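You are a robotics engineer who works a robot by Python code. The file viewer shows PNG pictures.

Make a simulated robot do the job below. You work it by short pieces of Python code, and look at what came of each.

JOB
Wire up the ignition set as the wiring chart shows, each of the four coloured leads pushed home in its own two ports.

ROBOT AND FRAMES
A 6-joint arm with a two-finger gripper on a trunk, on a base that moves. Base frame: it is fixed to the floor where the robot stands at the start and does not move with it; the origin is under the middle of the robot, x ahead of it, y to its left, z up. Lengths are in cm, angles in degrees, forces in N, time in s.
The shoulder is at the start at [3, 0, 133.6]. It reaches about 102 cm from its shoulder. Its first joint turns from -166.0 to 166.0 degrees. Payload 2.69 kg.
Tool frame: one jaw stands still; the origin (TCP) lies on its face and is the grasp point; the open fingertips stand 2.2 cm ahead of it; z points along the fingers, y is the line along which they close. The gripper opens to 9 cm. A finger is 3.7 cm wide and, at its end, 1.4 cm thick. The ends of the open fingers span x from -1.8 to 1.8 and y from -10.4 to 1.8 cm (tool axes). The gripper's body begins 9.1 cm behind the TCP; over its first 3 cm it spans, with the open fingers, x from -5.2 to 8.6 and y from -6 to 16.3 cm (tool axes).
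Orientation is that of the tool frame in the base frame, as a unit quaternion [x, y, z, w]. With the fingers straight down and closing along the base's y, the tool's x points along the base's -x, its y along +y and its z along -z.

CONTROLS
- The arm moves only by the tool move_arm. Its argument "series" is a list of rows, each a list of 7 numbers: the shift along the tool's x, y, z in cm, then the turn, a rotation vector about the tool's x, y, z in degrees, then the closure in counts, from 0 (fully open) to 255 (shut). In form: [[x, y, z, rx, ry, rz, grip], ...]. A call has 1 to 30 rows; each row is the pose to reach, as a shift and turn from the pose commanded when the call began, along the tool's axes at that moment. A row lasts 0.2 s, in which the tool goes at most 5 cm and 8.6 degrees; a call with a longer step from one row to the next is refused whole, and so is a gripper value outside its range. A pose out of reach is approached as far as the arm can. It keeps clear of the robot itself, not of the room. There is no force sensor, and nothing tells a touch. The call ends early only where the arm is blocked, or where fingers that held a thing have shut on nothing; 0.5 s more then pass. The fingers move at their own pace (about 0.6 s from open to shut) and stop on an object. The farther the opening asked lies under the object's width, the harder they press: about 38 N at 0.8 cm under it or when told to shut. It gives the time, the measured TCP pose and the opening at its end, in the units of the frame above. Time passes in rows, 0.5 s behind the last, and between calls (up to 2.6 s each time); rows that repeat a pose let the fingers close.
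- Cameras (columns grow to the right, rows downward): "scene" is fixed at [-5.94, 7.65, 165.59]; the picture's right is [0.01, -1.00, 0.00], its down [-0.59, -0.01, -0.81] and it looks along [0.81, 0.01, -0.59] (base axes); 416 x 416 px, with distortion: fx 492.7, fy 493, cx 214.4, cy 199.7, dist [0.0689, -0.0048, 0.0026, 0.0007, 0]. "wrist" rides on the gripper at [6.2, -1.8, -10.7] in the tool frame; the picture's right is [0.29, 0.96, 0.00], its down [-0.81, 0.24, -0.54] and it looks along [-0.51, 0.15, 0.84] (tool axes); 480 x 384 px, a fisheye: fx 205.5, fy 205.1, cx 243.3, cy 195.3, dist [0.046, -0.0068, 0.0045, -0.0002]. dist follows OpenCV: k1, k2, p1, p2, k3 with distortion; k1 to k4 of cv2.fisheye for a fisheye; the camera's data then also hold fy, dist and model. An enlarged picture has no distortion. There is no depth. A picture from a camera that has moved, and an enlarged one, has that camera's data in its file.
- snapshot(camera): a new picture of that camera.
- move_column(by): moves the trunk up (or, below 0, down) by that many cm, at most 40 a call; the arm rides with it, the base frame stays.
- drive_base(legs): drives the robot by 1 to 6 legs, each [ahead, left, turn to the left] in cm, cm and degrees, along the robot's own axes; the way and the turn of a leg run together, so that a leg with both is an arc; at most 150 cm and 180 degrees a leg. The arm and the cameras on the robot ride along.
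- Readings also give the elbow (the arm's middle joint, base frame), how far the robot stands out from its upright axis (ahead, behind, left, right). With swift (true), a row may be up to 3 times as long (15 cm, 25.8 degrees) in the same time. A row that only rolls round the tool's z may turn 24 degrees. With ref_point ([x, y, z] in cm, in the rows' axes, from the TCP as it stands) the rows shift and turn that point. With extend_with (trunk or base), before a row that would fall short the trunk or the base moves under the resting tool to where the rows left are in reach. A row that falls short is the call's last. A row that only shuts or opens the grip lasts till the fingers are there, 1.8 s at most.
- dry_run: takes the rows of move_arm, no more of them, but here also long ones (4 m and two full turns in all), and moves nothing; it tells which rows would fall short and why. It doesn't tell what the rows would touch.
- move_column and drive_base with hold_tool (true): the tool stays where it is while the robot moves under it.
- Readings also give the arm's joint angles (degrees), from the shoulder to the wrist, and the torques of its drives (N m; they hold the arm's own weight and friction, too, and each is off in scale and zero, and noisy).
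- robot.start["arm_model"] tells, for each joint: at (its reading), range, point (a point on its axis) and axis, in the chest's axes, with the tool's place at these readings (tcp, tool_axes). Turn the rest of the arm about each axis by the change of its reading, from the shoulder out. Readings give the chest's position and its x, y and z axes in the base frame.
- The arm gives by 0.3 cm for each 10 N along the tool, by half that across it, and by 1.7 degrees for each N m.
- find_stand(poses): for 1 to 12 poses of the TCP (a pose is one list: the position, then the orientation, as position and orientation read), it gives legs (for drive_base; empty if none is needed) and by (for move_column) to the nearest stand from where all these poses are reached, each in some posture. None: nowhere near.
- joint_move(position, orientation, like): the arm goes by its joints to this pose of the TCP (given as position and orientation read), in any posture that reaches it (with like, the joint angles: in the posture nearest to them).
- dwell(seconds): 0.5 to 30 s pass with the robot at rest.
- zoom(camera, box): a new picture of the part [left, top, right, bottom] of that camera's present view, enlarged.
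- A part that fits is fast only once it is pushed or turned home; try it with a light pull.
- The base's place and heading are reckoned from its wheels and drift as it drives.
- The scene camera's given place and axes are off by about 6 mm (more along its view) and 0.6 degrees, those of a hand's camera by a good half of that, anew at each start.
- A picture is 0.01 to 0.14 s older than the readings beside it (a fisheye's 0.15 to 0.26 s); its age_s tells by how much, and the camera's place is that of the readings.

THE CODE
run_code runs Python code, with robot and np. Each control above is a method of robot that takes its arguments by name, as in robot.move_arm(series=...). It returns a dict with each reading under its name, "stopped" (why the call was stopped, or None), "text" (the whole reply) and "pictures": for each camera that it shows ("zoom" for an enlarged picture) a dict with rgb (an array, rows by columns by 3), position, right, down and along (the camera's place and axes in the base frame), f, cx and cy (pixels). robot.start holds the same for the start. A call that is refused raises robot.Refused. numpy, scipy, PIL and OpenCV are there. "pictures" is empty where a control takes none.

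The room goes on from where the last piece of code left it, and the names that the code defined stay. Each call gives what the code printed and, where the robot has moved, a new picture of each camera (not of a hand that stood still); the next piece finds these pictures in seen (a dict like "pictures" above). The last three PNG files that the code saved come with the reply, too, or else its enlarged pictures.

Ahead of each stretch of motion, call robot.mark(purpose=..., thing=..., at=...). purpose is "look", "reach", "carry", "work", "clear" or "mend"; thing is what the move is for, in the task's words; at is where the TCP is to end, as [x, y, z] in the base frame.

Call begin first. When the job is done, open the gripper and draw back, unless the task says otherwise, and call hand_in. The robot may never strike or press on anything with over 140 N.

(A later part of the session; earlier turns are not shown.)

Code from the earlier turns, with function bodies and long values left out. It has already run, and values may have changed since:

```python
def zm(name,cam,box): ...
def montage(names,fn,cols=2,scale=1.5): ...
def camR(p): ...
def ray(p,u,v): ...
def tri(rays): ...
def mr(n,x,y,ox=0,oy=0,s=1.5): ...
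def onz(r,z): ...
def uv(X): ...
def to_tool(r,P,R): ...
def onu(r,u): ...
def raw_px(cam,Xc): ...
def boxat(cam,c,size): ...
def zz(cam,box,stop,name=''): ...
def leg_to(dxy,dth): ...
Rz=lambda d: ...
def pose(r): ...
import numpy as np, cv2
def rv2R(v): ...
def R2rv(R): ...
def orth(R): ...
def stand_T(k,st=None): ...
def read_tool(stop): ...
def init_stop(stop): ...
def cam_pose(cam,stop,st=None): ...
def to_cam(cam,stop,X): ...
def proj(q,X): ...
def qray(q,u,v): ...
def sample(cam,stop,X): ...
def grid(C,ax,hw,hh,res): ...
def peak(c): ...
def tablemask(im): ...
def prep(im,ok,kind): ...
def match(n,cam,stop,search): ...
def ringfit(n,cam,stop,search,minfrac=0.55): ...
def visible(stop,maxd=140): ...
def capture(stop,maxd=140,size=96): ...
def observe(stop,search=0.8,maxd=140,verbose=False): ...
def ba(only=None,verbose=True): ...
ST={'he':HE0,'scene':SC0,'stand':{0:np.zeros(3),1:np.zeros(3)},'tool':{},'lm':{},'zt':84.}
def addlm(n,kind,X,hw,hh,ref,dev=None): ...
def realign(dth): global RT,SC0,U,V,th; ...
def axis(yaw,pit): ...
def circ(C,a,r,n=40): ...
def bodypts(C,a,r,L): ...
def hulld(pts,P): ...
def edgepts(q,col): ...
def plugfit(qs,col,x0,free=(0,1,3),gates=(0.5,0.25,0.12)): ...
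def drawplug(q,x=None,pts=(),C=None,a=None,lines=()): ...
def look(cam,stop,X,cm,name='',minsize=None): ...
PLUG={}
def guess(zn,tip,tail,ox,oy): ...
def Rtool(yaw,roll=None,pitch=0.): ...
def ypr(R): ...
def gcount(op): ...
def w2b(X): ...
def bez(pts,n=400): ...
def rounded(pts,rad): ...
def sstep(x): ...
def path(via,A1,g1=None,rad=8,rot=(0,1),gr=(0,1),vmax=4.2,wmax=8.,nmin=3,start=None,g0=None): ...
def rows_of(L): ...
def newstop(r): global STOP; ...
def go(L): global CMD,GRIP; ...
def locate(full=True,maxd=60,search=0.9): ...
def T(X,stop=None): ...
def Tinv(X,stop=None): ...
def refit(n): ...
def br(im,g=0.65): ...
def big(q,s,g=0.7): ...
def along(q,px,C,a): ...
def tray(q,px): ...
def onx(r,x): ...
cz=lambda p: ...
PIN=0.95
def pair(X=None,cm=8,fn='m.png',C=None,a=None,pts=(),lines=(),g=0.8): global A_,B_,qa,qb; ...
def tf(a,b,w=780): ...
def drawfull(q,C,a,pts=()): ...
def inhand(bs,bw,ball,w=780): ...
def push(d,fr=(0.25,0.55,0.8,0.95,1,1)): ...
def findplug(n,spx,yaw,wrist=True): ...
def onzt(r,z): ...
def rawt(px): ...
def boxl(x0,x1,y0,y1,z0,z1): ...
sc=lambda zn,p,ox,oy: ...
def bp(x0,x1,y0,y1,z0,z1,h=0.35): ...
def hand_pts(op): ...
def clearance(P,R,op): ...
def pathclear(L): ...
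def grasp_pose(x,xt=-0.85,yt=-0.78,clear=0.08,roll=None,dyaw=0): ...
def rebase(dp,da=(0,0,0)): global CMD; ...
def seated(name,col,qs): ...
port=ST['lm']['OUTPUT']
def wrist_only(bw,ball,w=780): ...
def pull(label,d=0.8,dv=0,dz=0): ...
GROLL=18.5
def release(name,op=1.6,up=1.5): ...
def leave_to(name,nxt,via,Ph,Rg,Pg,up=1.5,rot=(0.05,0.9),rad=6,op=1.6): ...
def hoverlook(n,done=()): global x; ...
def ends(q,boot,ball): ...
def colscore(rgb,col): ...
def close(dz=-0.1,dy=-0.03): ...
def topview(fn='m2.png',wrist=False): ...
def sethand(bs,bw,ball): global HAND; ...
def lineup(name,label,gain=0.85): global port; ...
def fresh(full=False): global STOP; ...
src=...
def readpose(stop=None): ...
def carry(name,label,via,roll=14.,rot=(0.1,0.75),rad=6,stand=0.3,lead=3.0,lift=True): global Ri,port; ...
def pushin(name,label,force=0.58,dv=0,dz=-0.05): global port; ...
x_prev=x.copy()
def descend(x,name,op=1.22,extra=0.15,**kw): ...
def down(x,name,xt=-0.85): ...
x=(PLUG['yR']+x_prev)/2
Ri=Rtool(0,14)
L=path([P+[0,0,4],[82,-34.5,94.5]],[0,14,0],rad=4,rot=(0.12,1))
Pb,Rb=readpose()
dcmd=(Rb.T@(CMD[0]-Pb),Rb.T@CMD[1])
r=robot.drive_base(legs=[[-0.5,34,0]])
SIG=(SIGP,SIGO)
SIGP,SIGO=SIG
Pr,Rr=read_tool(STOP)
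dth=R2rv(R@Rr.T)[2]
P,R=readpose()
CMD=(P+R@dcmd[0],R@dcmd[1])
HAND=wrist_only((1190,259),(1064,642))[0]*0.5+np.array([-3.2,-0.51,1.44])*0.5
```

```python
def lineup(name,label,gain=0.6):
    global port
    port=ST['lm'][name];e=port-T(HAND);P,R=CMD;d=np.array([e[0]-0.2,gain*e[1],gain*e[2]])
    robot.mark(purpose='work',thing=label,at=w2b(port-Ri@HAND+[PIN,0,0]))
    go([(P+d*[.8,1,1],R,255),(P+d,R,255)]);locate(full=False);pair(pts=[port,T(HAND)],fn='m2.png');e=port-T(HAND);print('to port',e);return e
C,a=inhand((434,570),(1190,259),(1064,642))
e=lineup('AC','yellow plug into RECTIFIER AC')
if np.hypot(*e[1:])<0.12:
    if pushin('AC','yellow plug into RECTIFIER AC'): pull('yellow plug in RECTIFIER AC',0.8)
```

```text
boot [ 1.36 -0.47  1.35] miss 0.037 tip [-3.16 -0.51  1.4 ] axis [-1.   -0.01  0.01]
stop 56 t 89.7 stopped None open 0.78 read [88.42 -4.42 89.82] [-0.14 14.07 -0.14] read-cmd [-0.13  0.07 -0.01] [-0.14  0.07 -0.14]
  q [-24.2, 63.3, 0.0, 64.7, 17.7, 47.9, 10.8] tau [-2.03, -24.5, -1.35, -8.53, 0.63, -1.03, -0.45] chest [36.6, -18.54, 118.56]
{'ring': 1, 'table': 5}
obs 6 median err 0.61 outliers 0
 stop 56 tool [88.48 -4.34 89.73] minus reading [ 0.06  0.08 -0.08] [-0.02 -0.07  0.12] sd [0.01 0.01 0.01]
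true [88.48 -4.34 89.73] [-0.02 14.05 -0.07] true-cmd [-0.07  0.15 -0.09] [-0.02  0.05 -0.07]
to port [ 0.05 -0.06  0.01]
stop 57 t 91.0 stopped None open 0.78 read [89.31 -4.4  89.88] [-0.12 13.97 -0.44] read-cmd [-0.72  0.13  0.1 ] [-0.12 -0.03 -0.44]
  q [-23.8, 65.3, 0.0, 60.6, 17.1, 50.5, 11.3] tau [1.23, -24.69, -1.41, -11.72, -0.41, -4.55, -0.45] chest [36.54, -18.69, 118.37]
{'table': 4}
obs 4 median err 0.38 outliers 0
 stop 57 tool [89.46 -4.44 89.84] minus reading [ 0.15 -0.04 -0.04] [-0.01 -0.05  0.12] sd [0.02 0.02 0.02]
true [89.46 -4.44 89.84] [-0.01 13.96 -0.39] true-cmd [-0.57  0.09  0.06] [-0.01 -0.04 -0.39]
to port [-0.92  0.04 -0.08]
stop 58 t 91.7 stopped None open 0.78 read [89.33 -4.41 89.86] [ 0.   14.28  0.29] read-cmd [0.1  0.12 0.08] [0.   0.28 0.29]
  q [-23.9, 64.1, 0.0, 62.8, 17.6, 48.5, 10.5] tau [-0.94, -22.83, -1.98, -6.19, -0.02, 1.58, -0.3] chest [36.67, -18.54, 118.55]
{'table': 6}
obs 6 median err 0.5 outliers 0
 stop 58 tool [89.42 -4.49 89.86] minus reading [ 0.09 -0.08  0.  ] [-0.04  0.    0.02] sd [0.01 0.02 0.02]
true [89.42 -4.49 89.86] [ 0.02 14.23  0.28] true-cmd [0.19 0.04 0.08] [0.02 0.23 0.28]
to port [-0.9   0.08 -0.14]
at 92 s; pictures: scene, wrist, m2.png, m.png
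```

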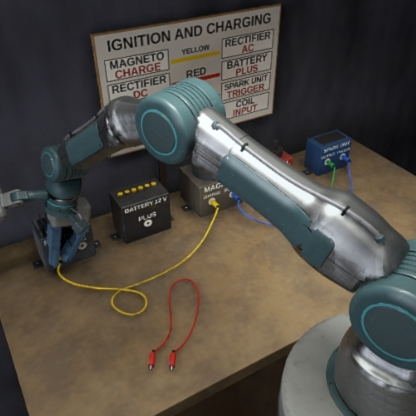

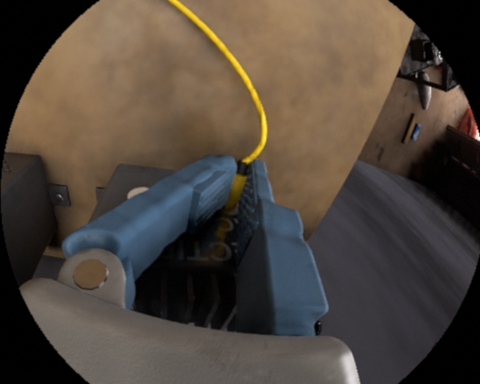

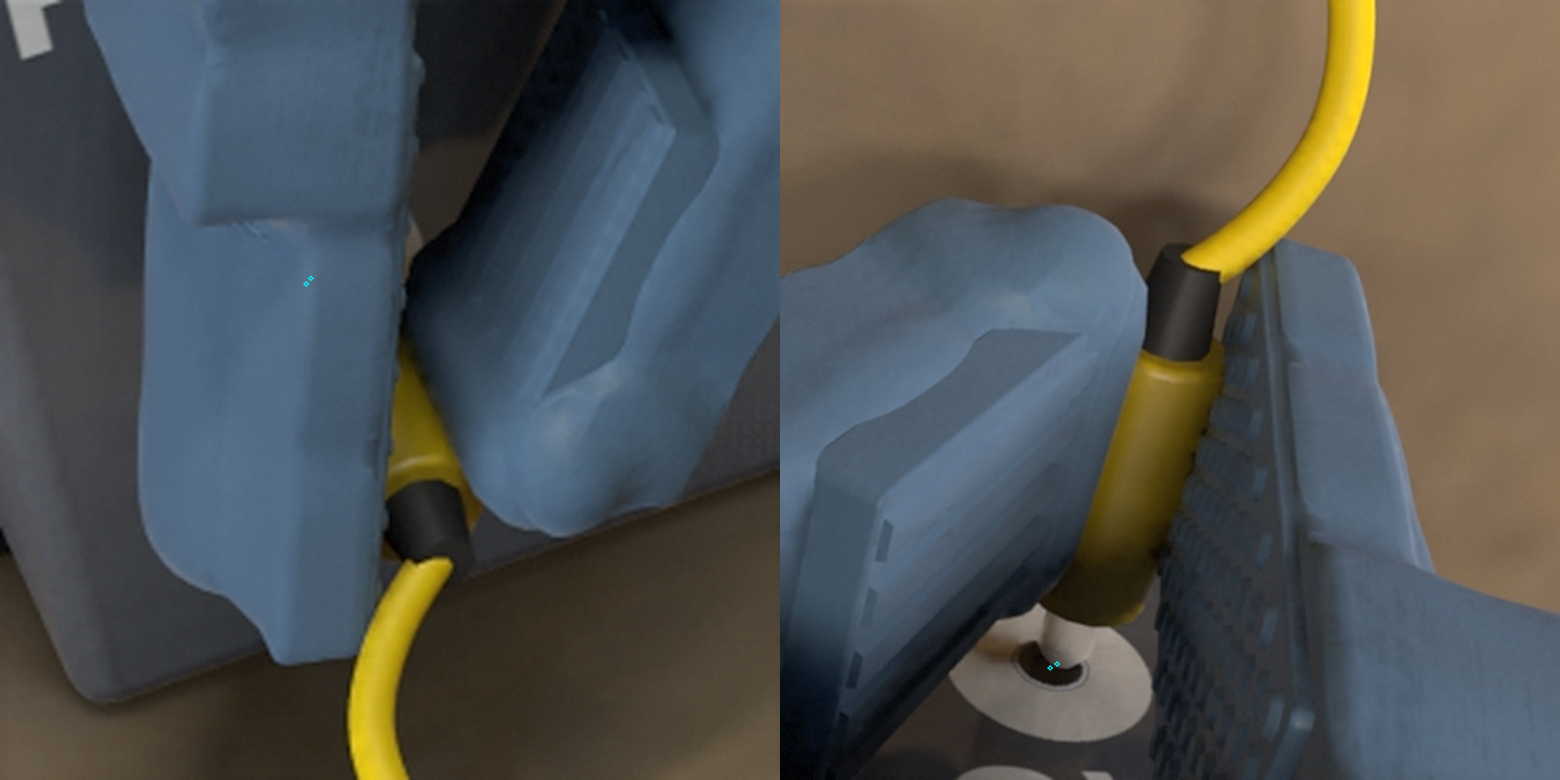

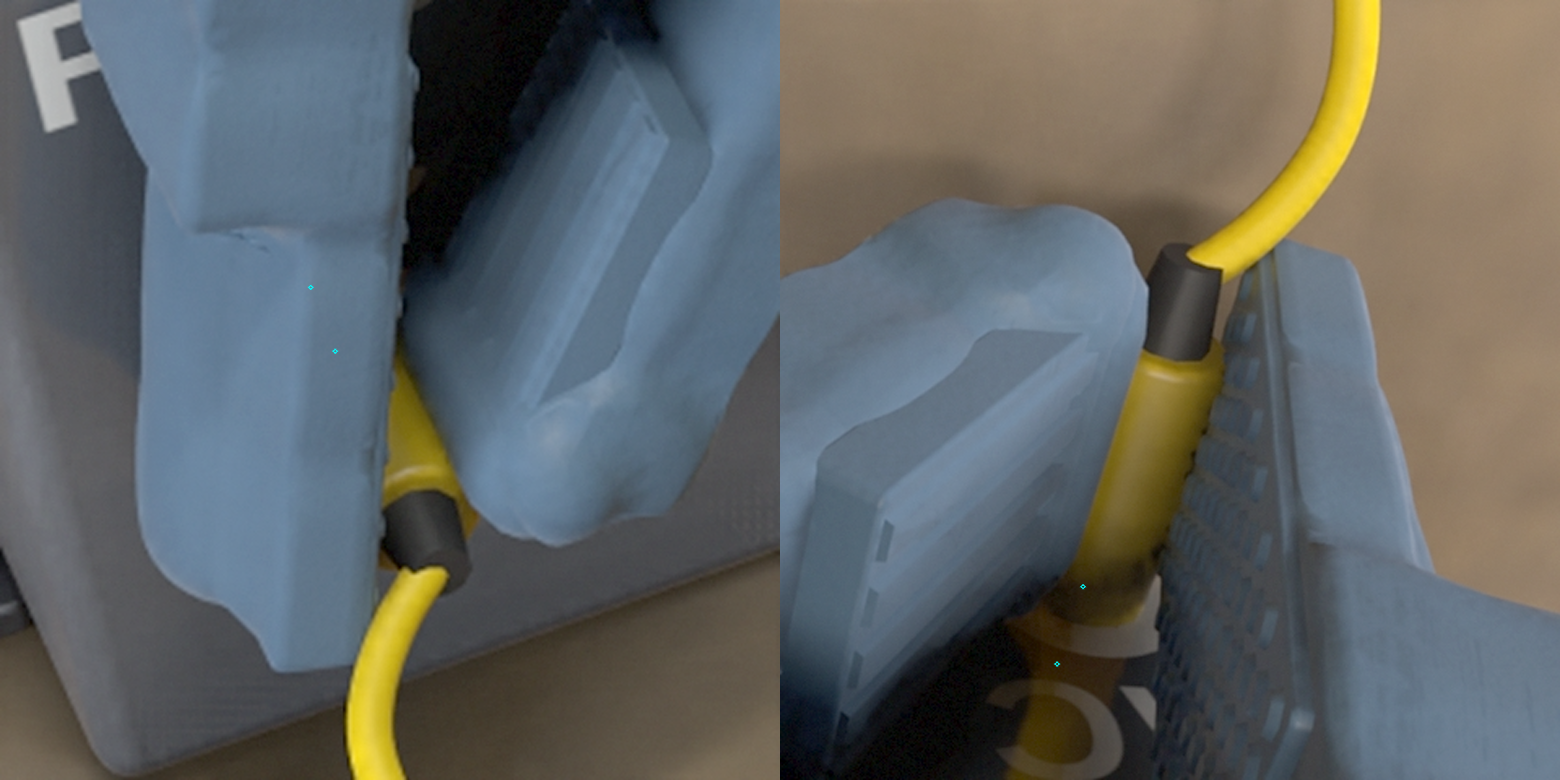

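```python
rebase([-0.05,0.08,-0.03])
for n in('rR','rL'):
    x=refit(n);x[2]=ST['zt']+.66;PLUG[n]=plugfit([look('scene',STOP,x[:3],8)],'red',x,gates=(0.4,0.2,0.1))
x=PLUG['rR'];x_prev=x.copy();Pg,Rg,c=grasp_pose(x,roll=GROLL,yt=-0.68,xt=-0.85);Ph=Pg+[0,0,1.8]-0.25*Rg[:,1]
leave_to('yellow plug in RECTIFIER AC','red lead, first plug',[[84,-5,93],[59,-13,91.5]],Ph,Rg,Pg,up=1.8,rad=6,rot=(0.06,0.99))
hoverlook('rR',[('AC','yellow'),('CHARGE','yellow')])
```

```text
red fit [ 56.92 -12.57  84.4  147.9    0.     0.6    2.75] n [412, 200] med mm [0.05, 0.13]
red fit [ 56.91 -12.56  84.42 147.9    0.     0.6    2.75] n [411] med mm [0.06]
red fit [ 54.83 -15.94  84.41 147.96   0.     0.6    2.75] n [404, 203] med mm [0.05, 0.12]
red fit [ 54.82 -15.94  84.42 148.     0.     0.6    2.75] n [411] med mm [0.06]
27 (1.78, 'rect')
every row is in reach
stop 59 t 92.7 stopped None open 1.6 read [88.49 -4.41 91.49] [ 0.19 14.08 -0.01] read-cmd [-0.25 -0.15 -0.06] [ 0.19  0.08 -0.01]
  q [-24.2, 62.0, 0.0, 64.6, 17.3, 49.1, 11.0] tau [0.04, -25.08, -1.8, -7.94, 0.06, -0.09, -0.36] chest [36.57, -18.54, 118.48]
stop 60 t 98.3 stopped None open 1.6 read [ 57.39 -12.89  87.62] [147.8   18.38   0.18] read-cmd [-0.27  0.09 -0.08] [-0.09 -0.12  0.18]
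  q [-40.2, 45.3, 0.0, 114.3, -9.7, 37.9, -101.1] tau [-0.9, -18.73, -2.18, -3.73, -0.26, 0.71, -0.28] chest [36.46, -18.61, 118.64]
{'table': 8}
obs 992 median err 0.43 outliers 2
 stop 57 tool [89.48 -4.42 89.84] minus reading [ 0.01 -0.03 -0.04] [-0.02 -0.02  0.01] sd [0.03 0.04 0.03]
 stop 58 tool [89.44 -4.47 89.86] minus reading [-0.06 -0.08  0.  ] [-0.03  0.03 -0.11] sd [0.03 0.03 0.02]
 stop 59 tool [88.66 -4.41 91.49] minus reading [ 0. -0.  0.] [0. 0. 0.] sd [0.08 0.08 0.07]
 stop 60 tool [ 58.01 -12.97  87.63] minus reading [0.43 0.01 0.01] [-0.1  -0.06  0.2 ] sd [0.04 0.04 0.04]
 he [  6.27  -1.9  -10.67] [ 0.13  0.07 -0.18] sd [0. 0. 0.] zt 83.76 stand {0: array([-0.14, -1.92,  0.68]), 1: array([0., 0., 0.]), 2: array([-0.3 , -1.46,  0.19])}
true [ 58.01 -12.97  87.63] [148.17  18.43   0.08] true-cmd [ 0.35  0.01 -0.07] [ 0.27 -0.07  0.08]
red fit [ 56.87 -12.56  84.42 148.46   0.     0.6    2.75] n [372] med mm [0.08]
[-1.17 -0.78  3.13]
AC yellow gap, yaw, pitch [-0.05  2.74  0.35]
CHARGE yellow gap, yaw, pitch [0.02 2.16 0.47]
at 98 s; pictures: scene, wrist, m.png
```

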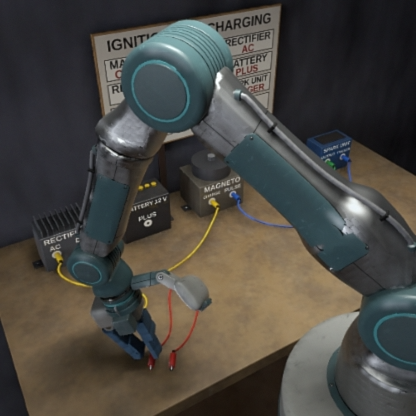

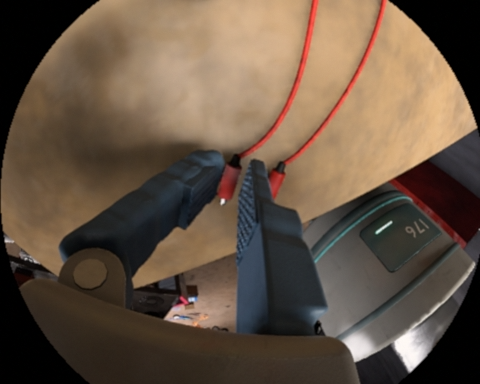

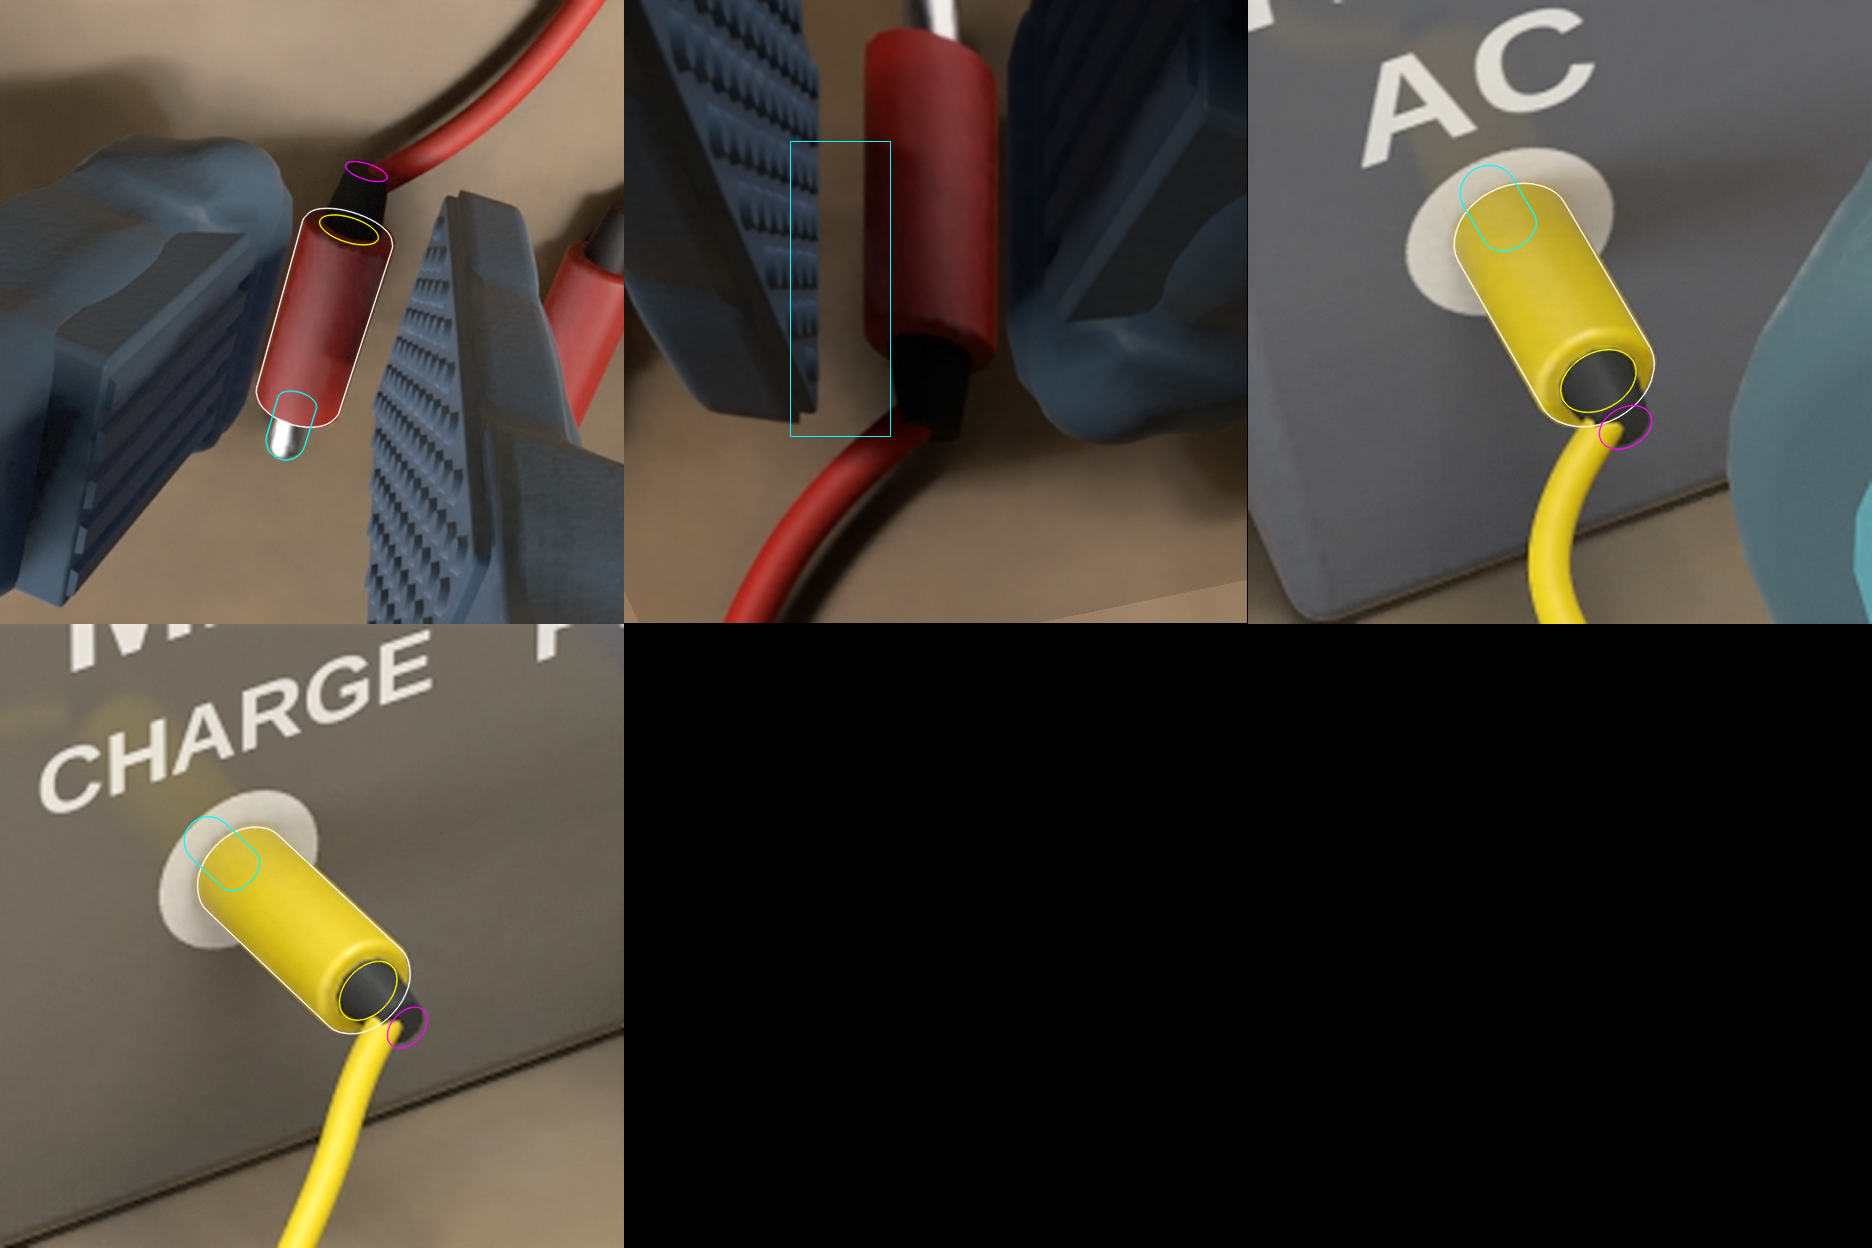

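```python
x=PLUG['rR'].copy();x[3]=148.1
if down(x,'red lead, first plug'): r=close()
```

```text
clear (23.42, 'rect', array([  8.6,  -3.4, -13. ]))
stop 61 t 99.3 stopped None open 1.19 read [ 57.11 -13.27  86.06] [148.03  18.4    0.09] read-cmd [-0.09 -0.08  0.23] [ 0.07 -0.14  0.13]
  q [-40.4, 47.1, 0.0, 114.7, -10.3, 35.8, -100.3] tau [-0.36, -15.75, -1.73, -2.82, -0.49, 0.26, -0.43] chest [36.41, -18.65, 118.65]
{'table': 5}
obs 5 median err 1.3 outliers 2
 stop 61 tool [ 57.41 -13.24  85.96] minus reading [ 0.3   0.03 -0.1 ] [-0.01 -0.03  0.11] sd [0.03 0.04 0.04]
true [ 57.41 -13.24  85.96] [148.14  18.39   0.05] true-cmd [ 0.22 -0.05  0.13] [ 0.18 -0.14  0.09]
[-0.81 -0.76  1.37] tip height 0.05945814068063271
stop 62 t 99.9 stopped None open 0.81 read [ 57.11 -13.24  86.04] [148.02  18.6   -0.03] read-cmd [-0.1  -0.08  0.32] [0.06 0.06 0.01]
  q [-40.4, 47.3, 0.0, 114.4, -10.4, 36.2, -100.1] tau [-0.17, -15.54, -1.97, -4.4, -0.43, -0.82, -0.34] chest [36.38, -18.65, 118.46]
{'table': 5}
obs 5 median err 2.82 outliers 1
 stop 62 tool [ 57.48 -13.16  85.99] minus reading [ 0.37  0.09 -0.05] [-0.01 -0.01  0.15] sd [0.04 0.04 0.04]
true [ 57.48 -13.16  85.99] [148.17  18.6   -0.05] true-cmd [0.27 0.01 0.27] [ 0.2   0.07 -0.01]
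tip height 0.08906220729043923
at 100 s; pictures: scene, wrist, m2.png, m.png
```

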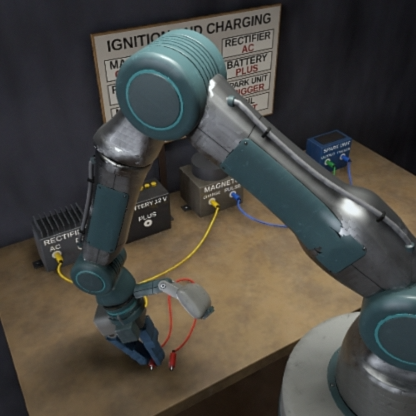

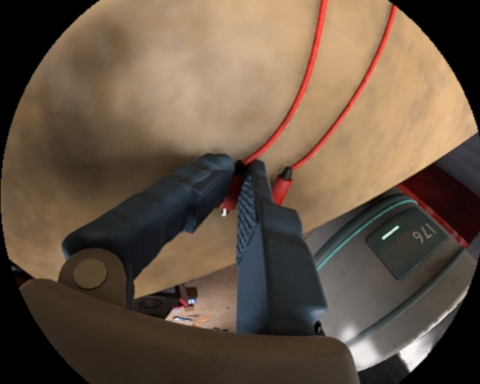

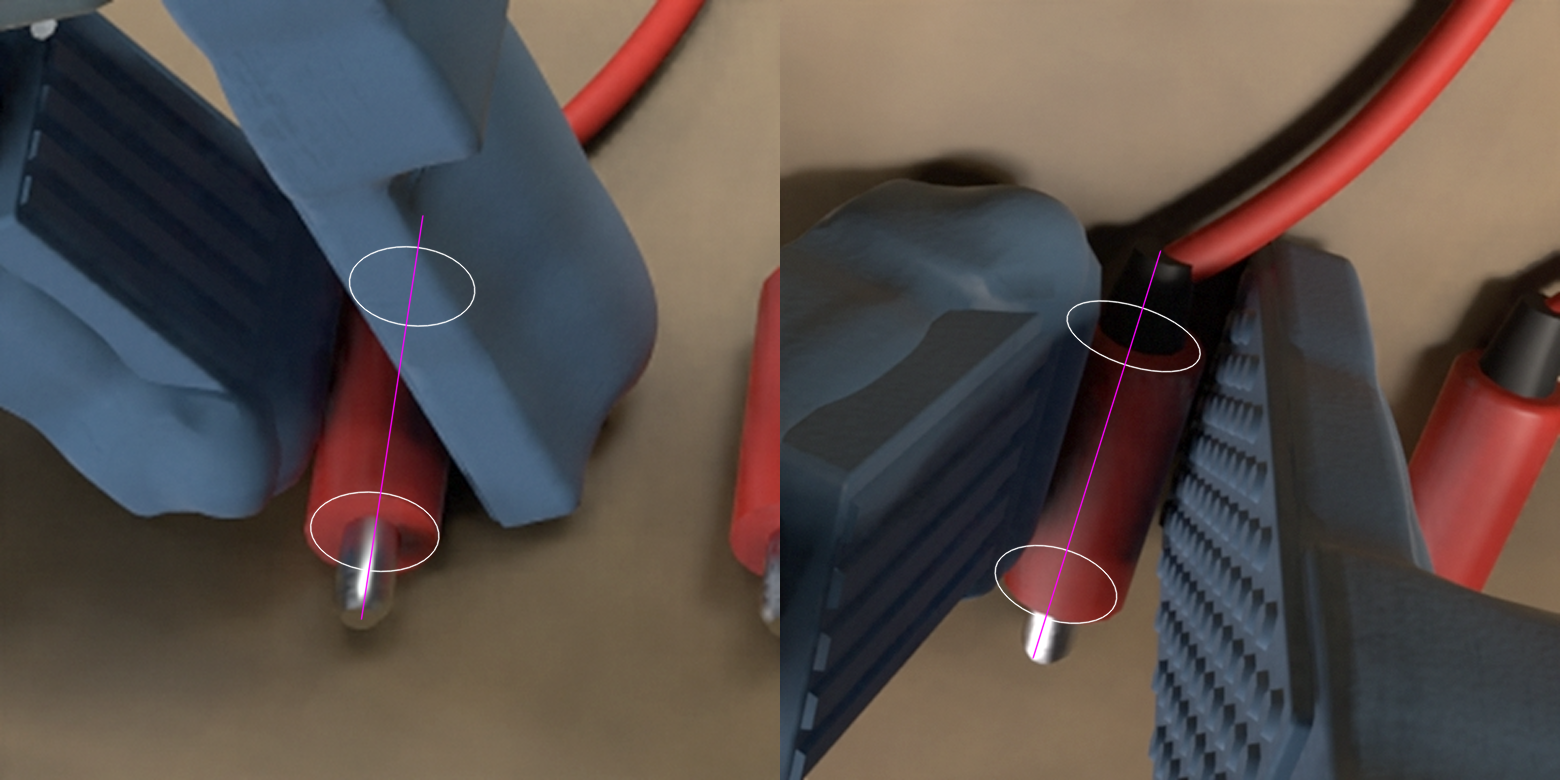

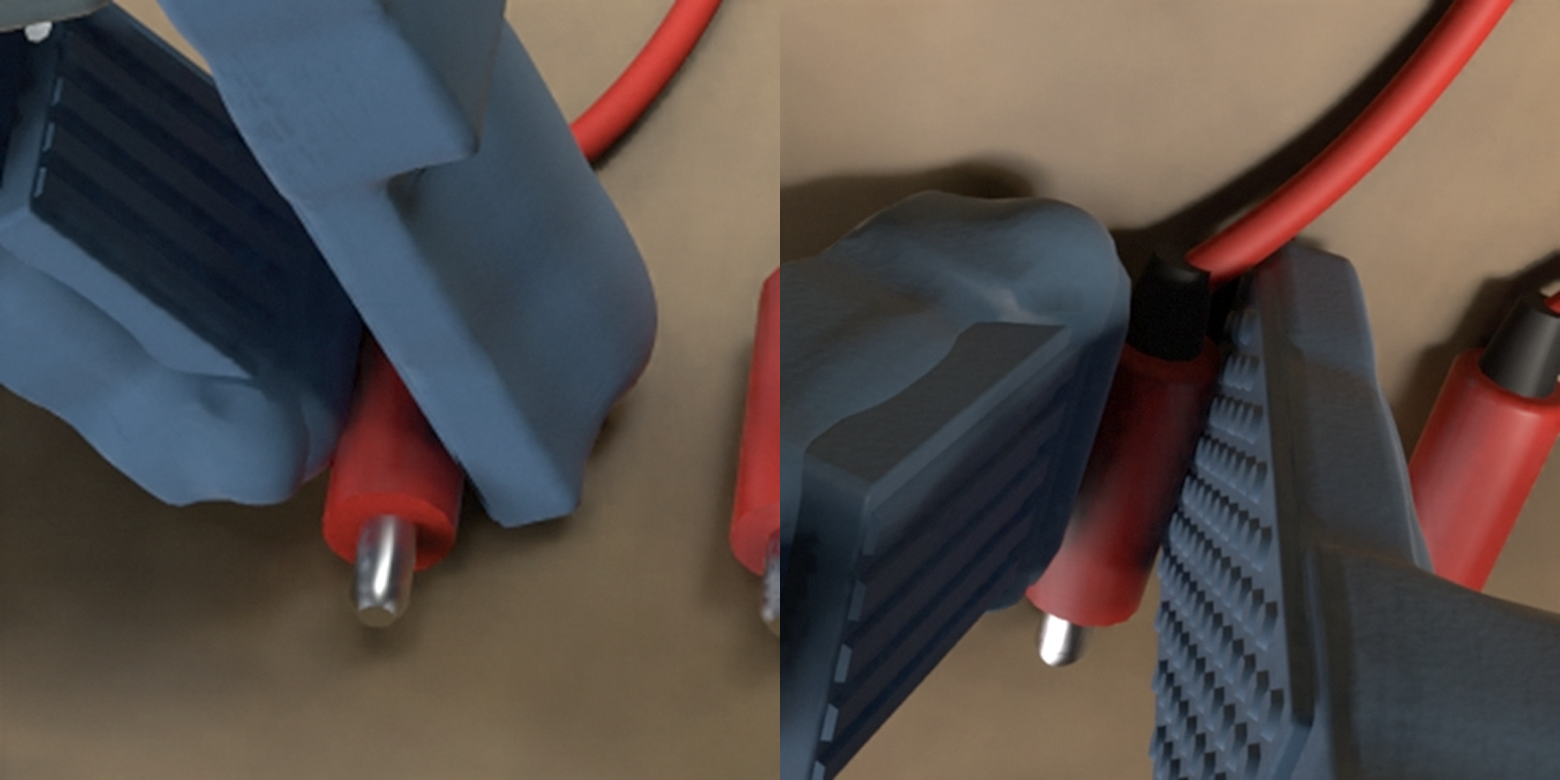

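```python
HAND=np.array([-3.21,-0.51,1.43])
exec(src.replace('wmax=8.,','wmax=8.45,'))
carry('DC','red lead to RECTIFIER DC',[[66,-11,91.5]],roll=15,rad=6,lead=4,stand=0.4,rot=(0.03,0.92))
topview()
```

```text
26 [(4.2, 'fins'), (3.32, 'fins'), (2.6, 'fins'), (2.41, 'fins'), (2.1, 'rect'), (2.06, 'rect')]
every row is in reach
stop 63 t 105.3 stopped None open 0.81 read [ 88.12 -10.5   89.68] [ 0.12 15.11 -0.13] read-cmd [ 0.   -0.08 -0.08] [ 0.12  0.11 -0.13]
  q [-19.3, 59.9, 0.0, 72.5, 20.7, 44.8, 2.8] tau [-0.26, -24.85, -1.89, -7.71, 0.24, -0.15, -0.48] chest [36.63, -18.52, 118.39]
{'ring': 2, 'face': 1, 'table': 4}
obs 1009 median err 0.44 outliers 3
 stop 60 tool [ 58.02 -12.93  87.65] minus reading [ 0.35 -0.01  0.02] [-0.09 -0.03  0.15] sd [0.04 0.04 0.04]
 stop 61 tool [ 57.42 -13.2   85.98] minus reading [ 0.23  0.03 -0.08] [-0.02 -0.01  0.07] sd [0.04 0.05 0.04]
 stop 62 tool [ 57.53 -13.08  86.03] minus reading [ 0.33  0.12 -0.01] [-0.01  0.    0.11] sd [0.04 0.04 0.03]
 stop 63 tool [ 88.13 -10.42  89.7 ] minus reading [-0.08  0.03  0.02] [-0.04  0.03 -0.09] sd [0.02 0.02 0.01]
 he [  6.28  -1.91 -10.67] [ 0.14  0.09 -0.17] sd [0. 0. 0.] zt 83.76 stand {0: array([-0.16, -1.92,  0.68]), 1: array([0., 0., 0.]), 2: array([-0.21, -1.43,  0.2 ])}
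true [ 88.13 -10.42  89.7 ] [ 0.04 15.08 -0.15] true-cmd [ 0.02  0.   -0.06] [ 0.04  0.08 -0.15]
to port [0.39 0.01 0.06]
at 129 s; pictures: scene, wrist, m.png, m2.png
```

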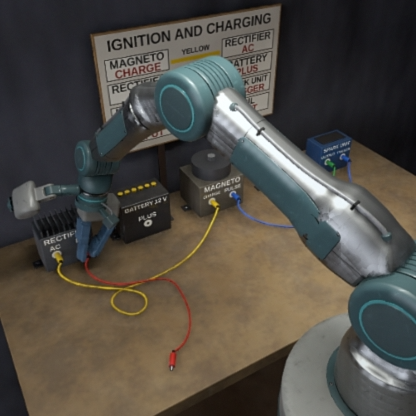

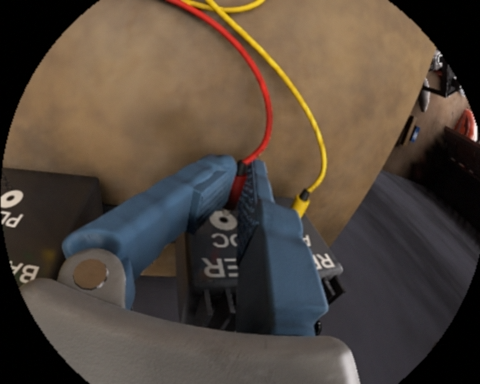

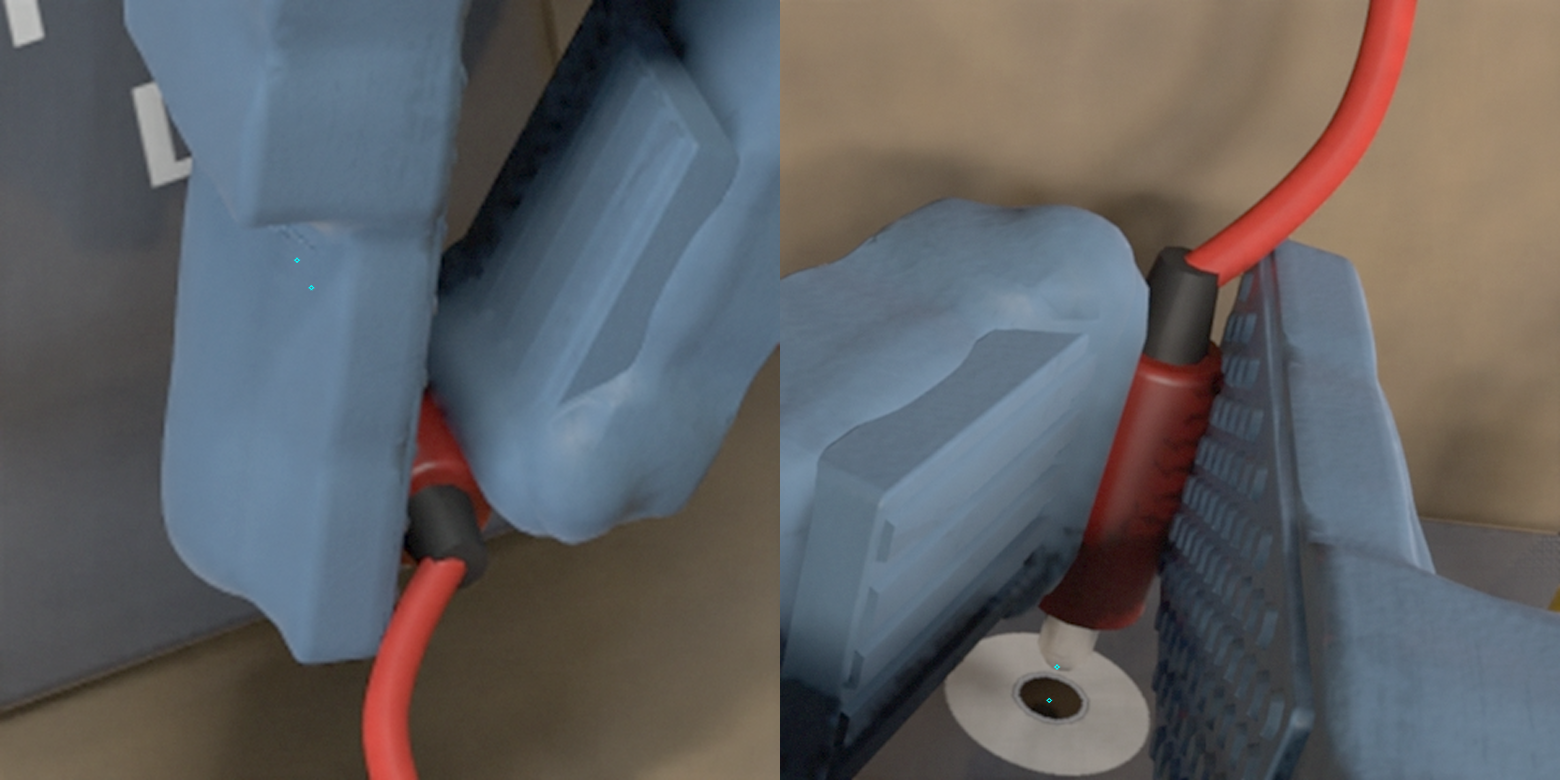

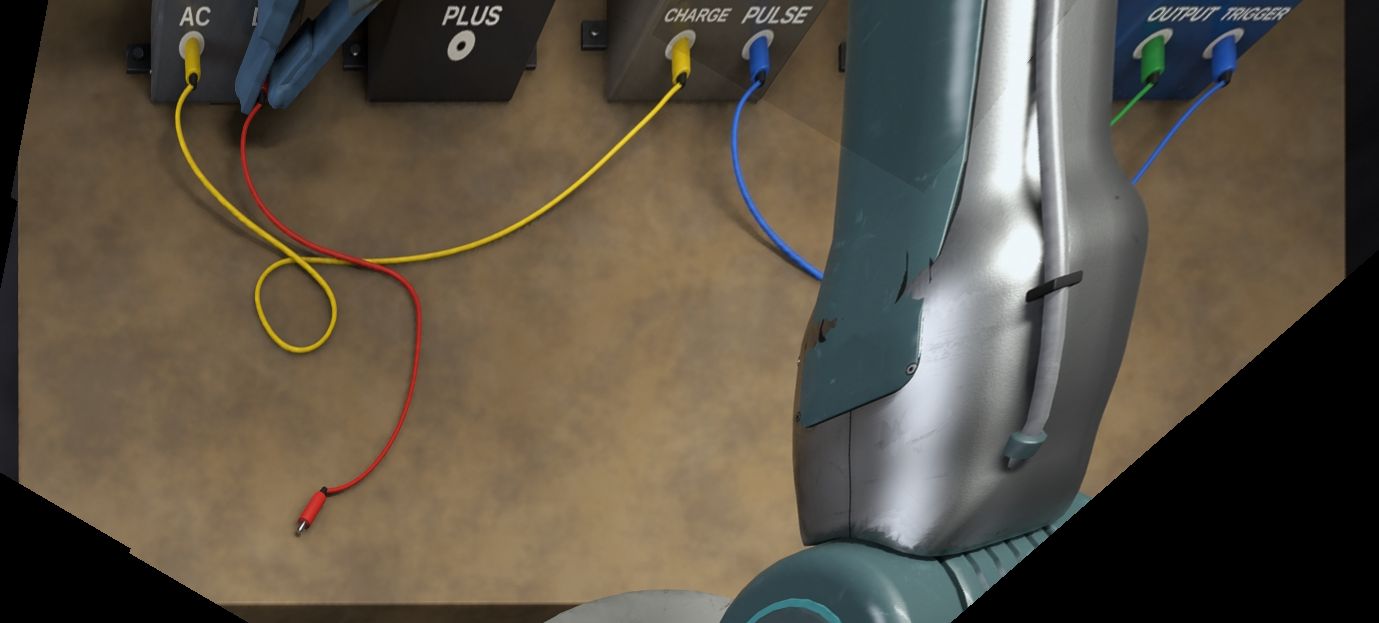

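```python
sethand((460,562),(1187,263),(1065,645));print(port-T(HAND))
if pushin('DC','red plug into RECTIFIER DC',force=0.5): pull('red plug in RECTIFIER DC',0.78)
```

```text
(array([-3.19, -0.5 ,  1.41]), array([-1.,  0., -0.]))
boot [ 1.29 -0.5   1.49] miss 0.008 tip [-3.23 -0.49  1.46] axis [-1.    0.   -0.01]
HAND [-3.21 -0.49  1.43]
[ 0.39 -0.01  0.06]
stop 64 t 130.5 stopped None open 0.76 read [ 89.59 -10.4   89.77] [ 0.21 15.07 -0.61] read-cmd [-0.35  0.03  0.02] [ 0.21  0.07 -0.61]
  q [-18.9, 62.2, 0.0, 67.5, 19.7, 48.0, 3.9] tau [1.68, -24.7, -1.68, -12.12, -0.09, -4.46, -0.5] chest [36.46, -18.75, 118.58]
{'ring': 1, 'face': 1, 'table': 5}
obs 7 median err 0.53 outliers 0
 stop 64 tool [ 89.37 -10.45  89.78] minus reading [-0.22 -0.05  0.01] [-0.14 -0.14 -0.16] sd [0.01 0.01 0.01]
true [ 89.37 -10.45  89.78] [ 0.05 14.94 -0.47] true-cmd [-0.57 -0.02  0.03] [ 0.05 -0.06 -0.47]
to port [-0.84  0.02  0.  ]
at 131 s; pictures: scene, wrist, m.png
```

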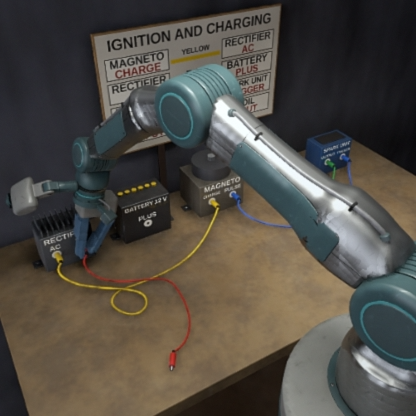

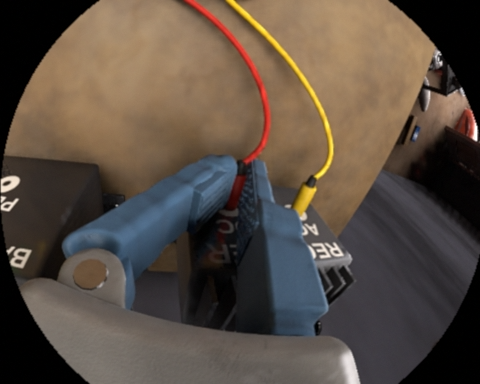

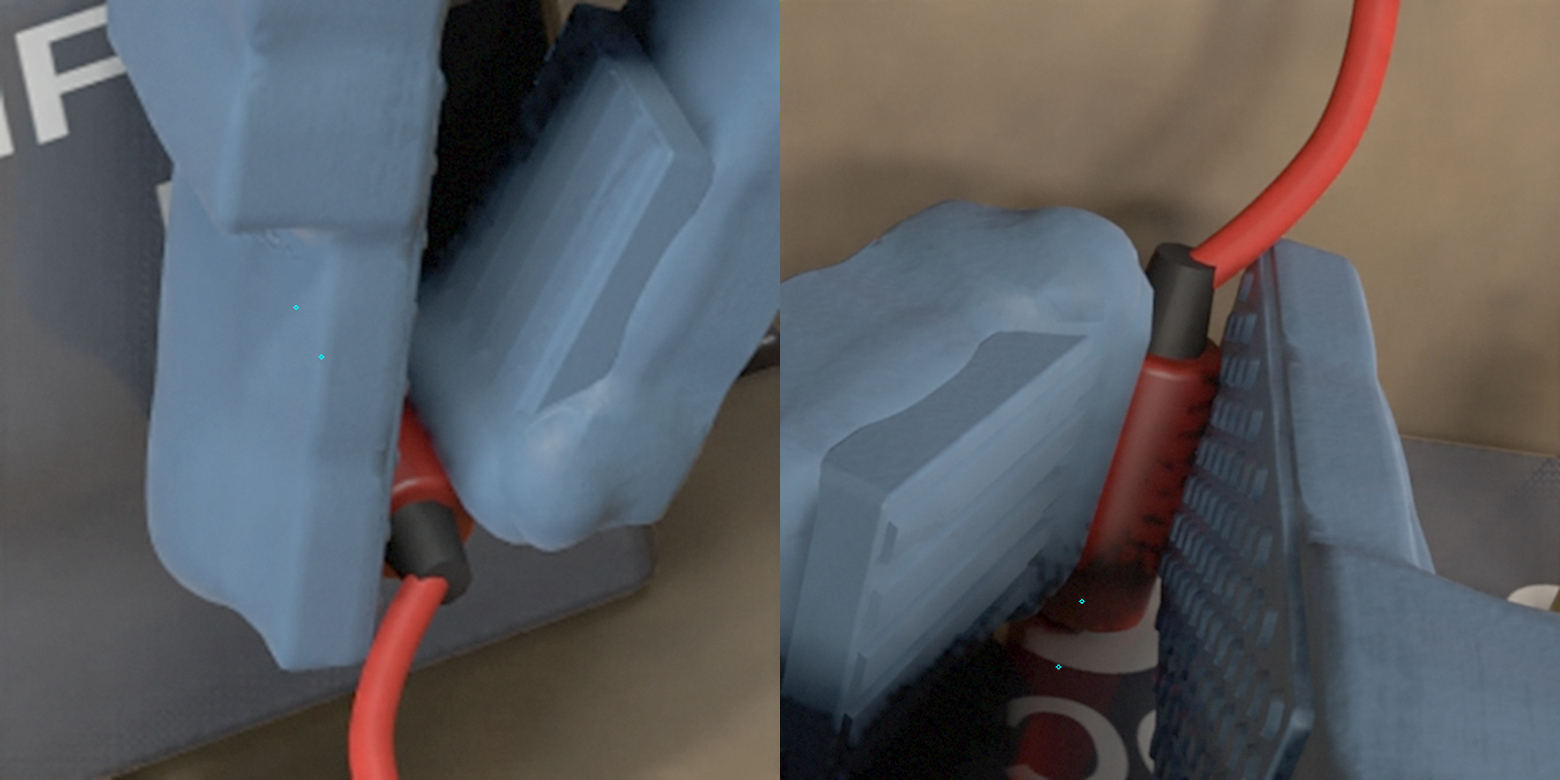

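```python
pull('red plug in RECTIFIER DC',0.72);pair(pts=[port,T(HAND)],g=0.65)
x=PLUG['rL'];PLUG['rL']=plugfit([look('scene',STOP,x[:3],8)],'red',x,gates=(0.4,0.2,0.1))
```

```text
stop 65 t 131.2 stopped None open 0.76 read [ 89.59 -10.38  89.79] [ 0.09 15.05  0.08] read-cmd [0.37 0.05 0.04] [0.09 0.05 0.08]
  q [-19.0, 61.3, 0.0, 69.3, 20.0, 46.3, 3.4] tau [-1.74, -22.28, -2.22, -5.88, 0.38, 1.22, -0.36] chest [36.73, -18.59, 118.51]
{'ring': 1, 'face': 1, 'table': 5}
obs 7 median err 0.77 outliers 0
 stop 65 tool [ 89.42 -10.45  89.77] minus reading [-0.17 -0.07 -0.02] [-0.01  0.12 -0.15] sd [0.01 0.01 0.01]
true [ 89.42 -10.45  89.77] [-0.06 15.04 -0.04] true-cmd [ 0.2  -0.02  0.02] [-0.06  0.04 -0.04]
to port [-0.9   0.03 -0.01]
red fit [ 54.8  -15.91  84.42 148.09   0.     0.6    2.75] n [410] med mm [0.05]
at 131 s; pictures: scene, wrist, m.png
```

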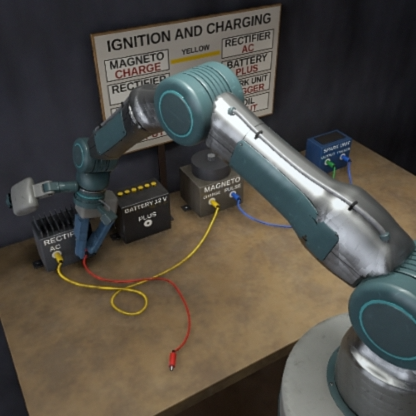

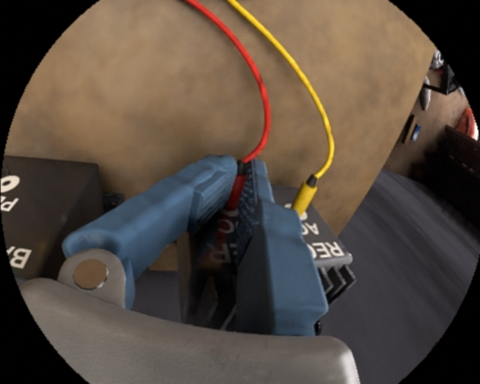

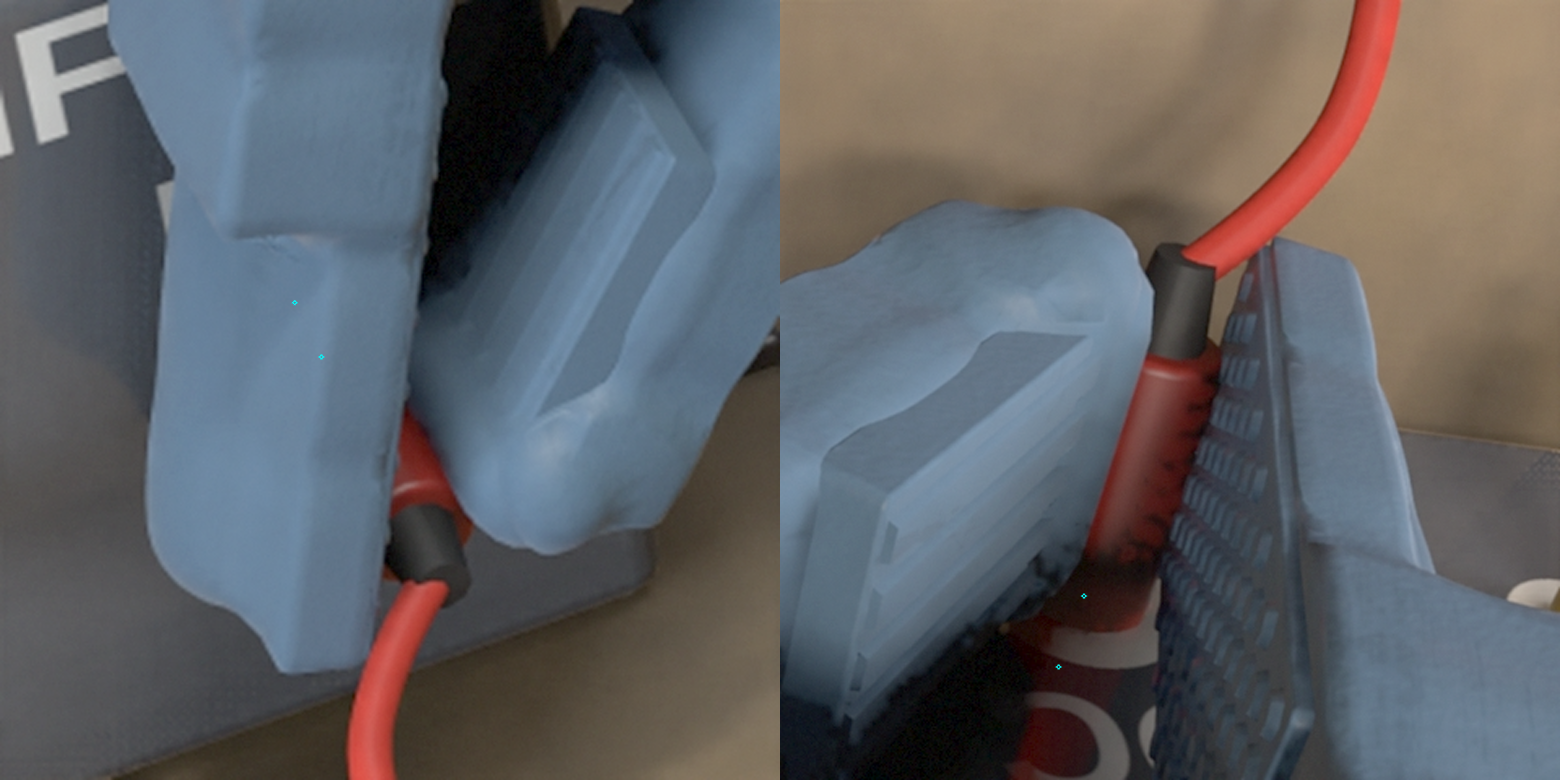

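```python
x=PLUG['rL'];x_prev=x.copy();Pg,Rg,c=grasp_pose(x,roll=GROLL,yt=-0.68,xt=-0.85);Ph=Pg+[-0.3,0,1.8]-0.25*Rg[:,1]
leave_to('red plug in RECTIFIER DC','red lead, second plug',[[84,-10.6,93],[57,-16.5,91.5]],Ph,Rg,Pg,up=1.8,rad=6,rot=(0.06,0.99))
hoverlook('rL',[('DC','red')])
```

```text
25 (1.82, 'rect')
every row is in reach
stop 66 t 132.3 stopped None open 1.58 read [ 88.94 -10.18  91.56] [ 0.04 14.95  0.03] read-cmd [0.16 0.07 0.01] [ 0.04 -0.05  0.03]
  q [-19.3, 59.0, 0.0, 71.3, 19.8, 46.6, 4.0] tau [-0.43, -24.13, -1.68, -8.21, 0.08, 0.06, -0.46] chest [36.7, -18.57, 118.45]
stop 67 t 137.7 stopped None open 1.58 read [ 55.3  -16.38  87.62] [148.    18.52   0.09] read-cmd [ 0.06 -0.06 -0.08] [-0.1   0.02  0.09]
  q [-38.7, 43.1, 0.0, 121.4, -11.8, 33.3, -100.3] tau [-0.66, -16.97, -2.34, -3.04, -0.2, 0.83, -0.36] chest [36.5, -18.62, 118.43]
{'table': 5}
obs 1028 median err 0.44 outliers 3
 stop 64 tool [ 89.39 -10.46  89.77] minus reading [-0.2  -0.05  0.  ] [-0.1  -0.11 -0.14] sd [0.02 0.03 0.01]
 stop 65 tool [ 89.44 -10.46  89.76] minus reading [-0.15 -0.08 -0.02] [ 0.02  0.16 -0.13] sd [0.02 0.03 0.01]
 stop 66 tool [ 88.93 -10.19  91.56] minus reading [0. 0. 0.] [ 0.  0. -0.] sd [0.08 0.08 0.07]
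 stop 67 tool [ 55.63 -16.37  87.55] minus reading [ 0.33  0.01 -0.07] [-0.02 -0.05  0.15] sd [0.04 0.04 0.04]
 he [  6.28  -1.91 -10.67] [ 0.14  0.1  -0.17] sd [0. 0. 0.] zt 83.75 stand {0: array([-0.17, -1.91,  0.68]), 1: array([0., 0., 0.]), 2: array([-0.21, -1.41,  0.19])}
true [ 55.63 -16.37  87.55] [148.13  18.51   0.04] true-cmd [ 0.38 -0.05 -0.15] [0.04 0.01 0.04]
red fit [ 54.78 -15.89  84.42 149.15   0.     0.6    2.75] n [258] med mm [0.16]
[-0.97 -0.95  2.98]
DC red gap, yaw, pitch [-0.02  0.91  6.48]
at 138 s; pictures: scene, wrist, m.png
```

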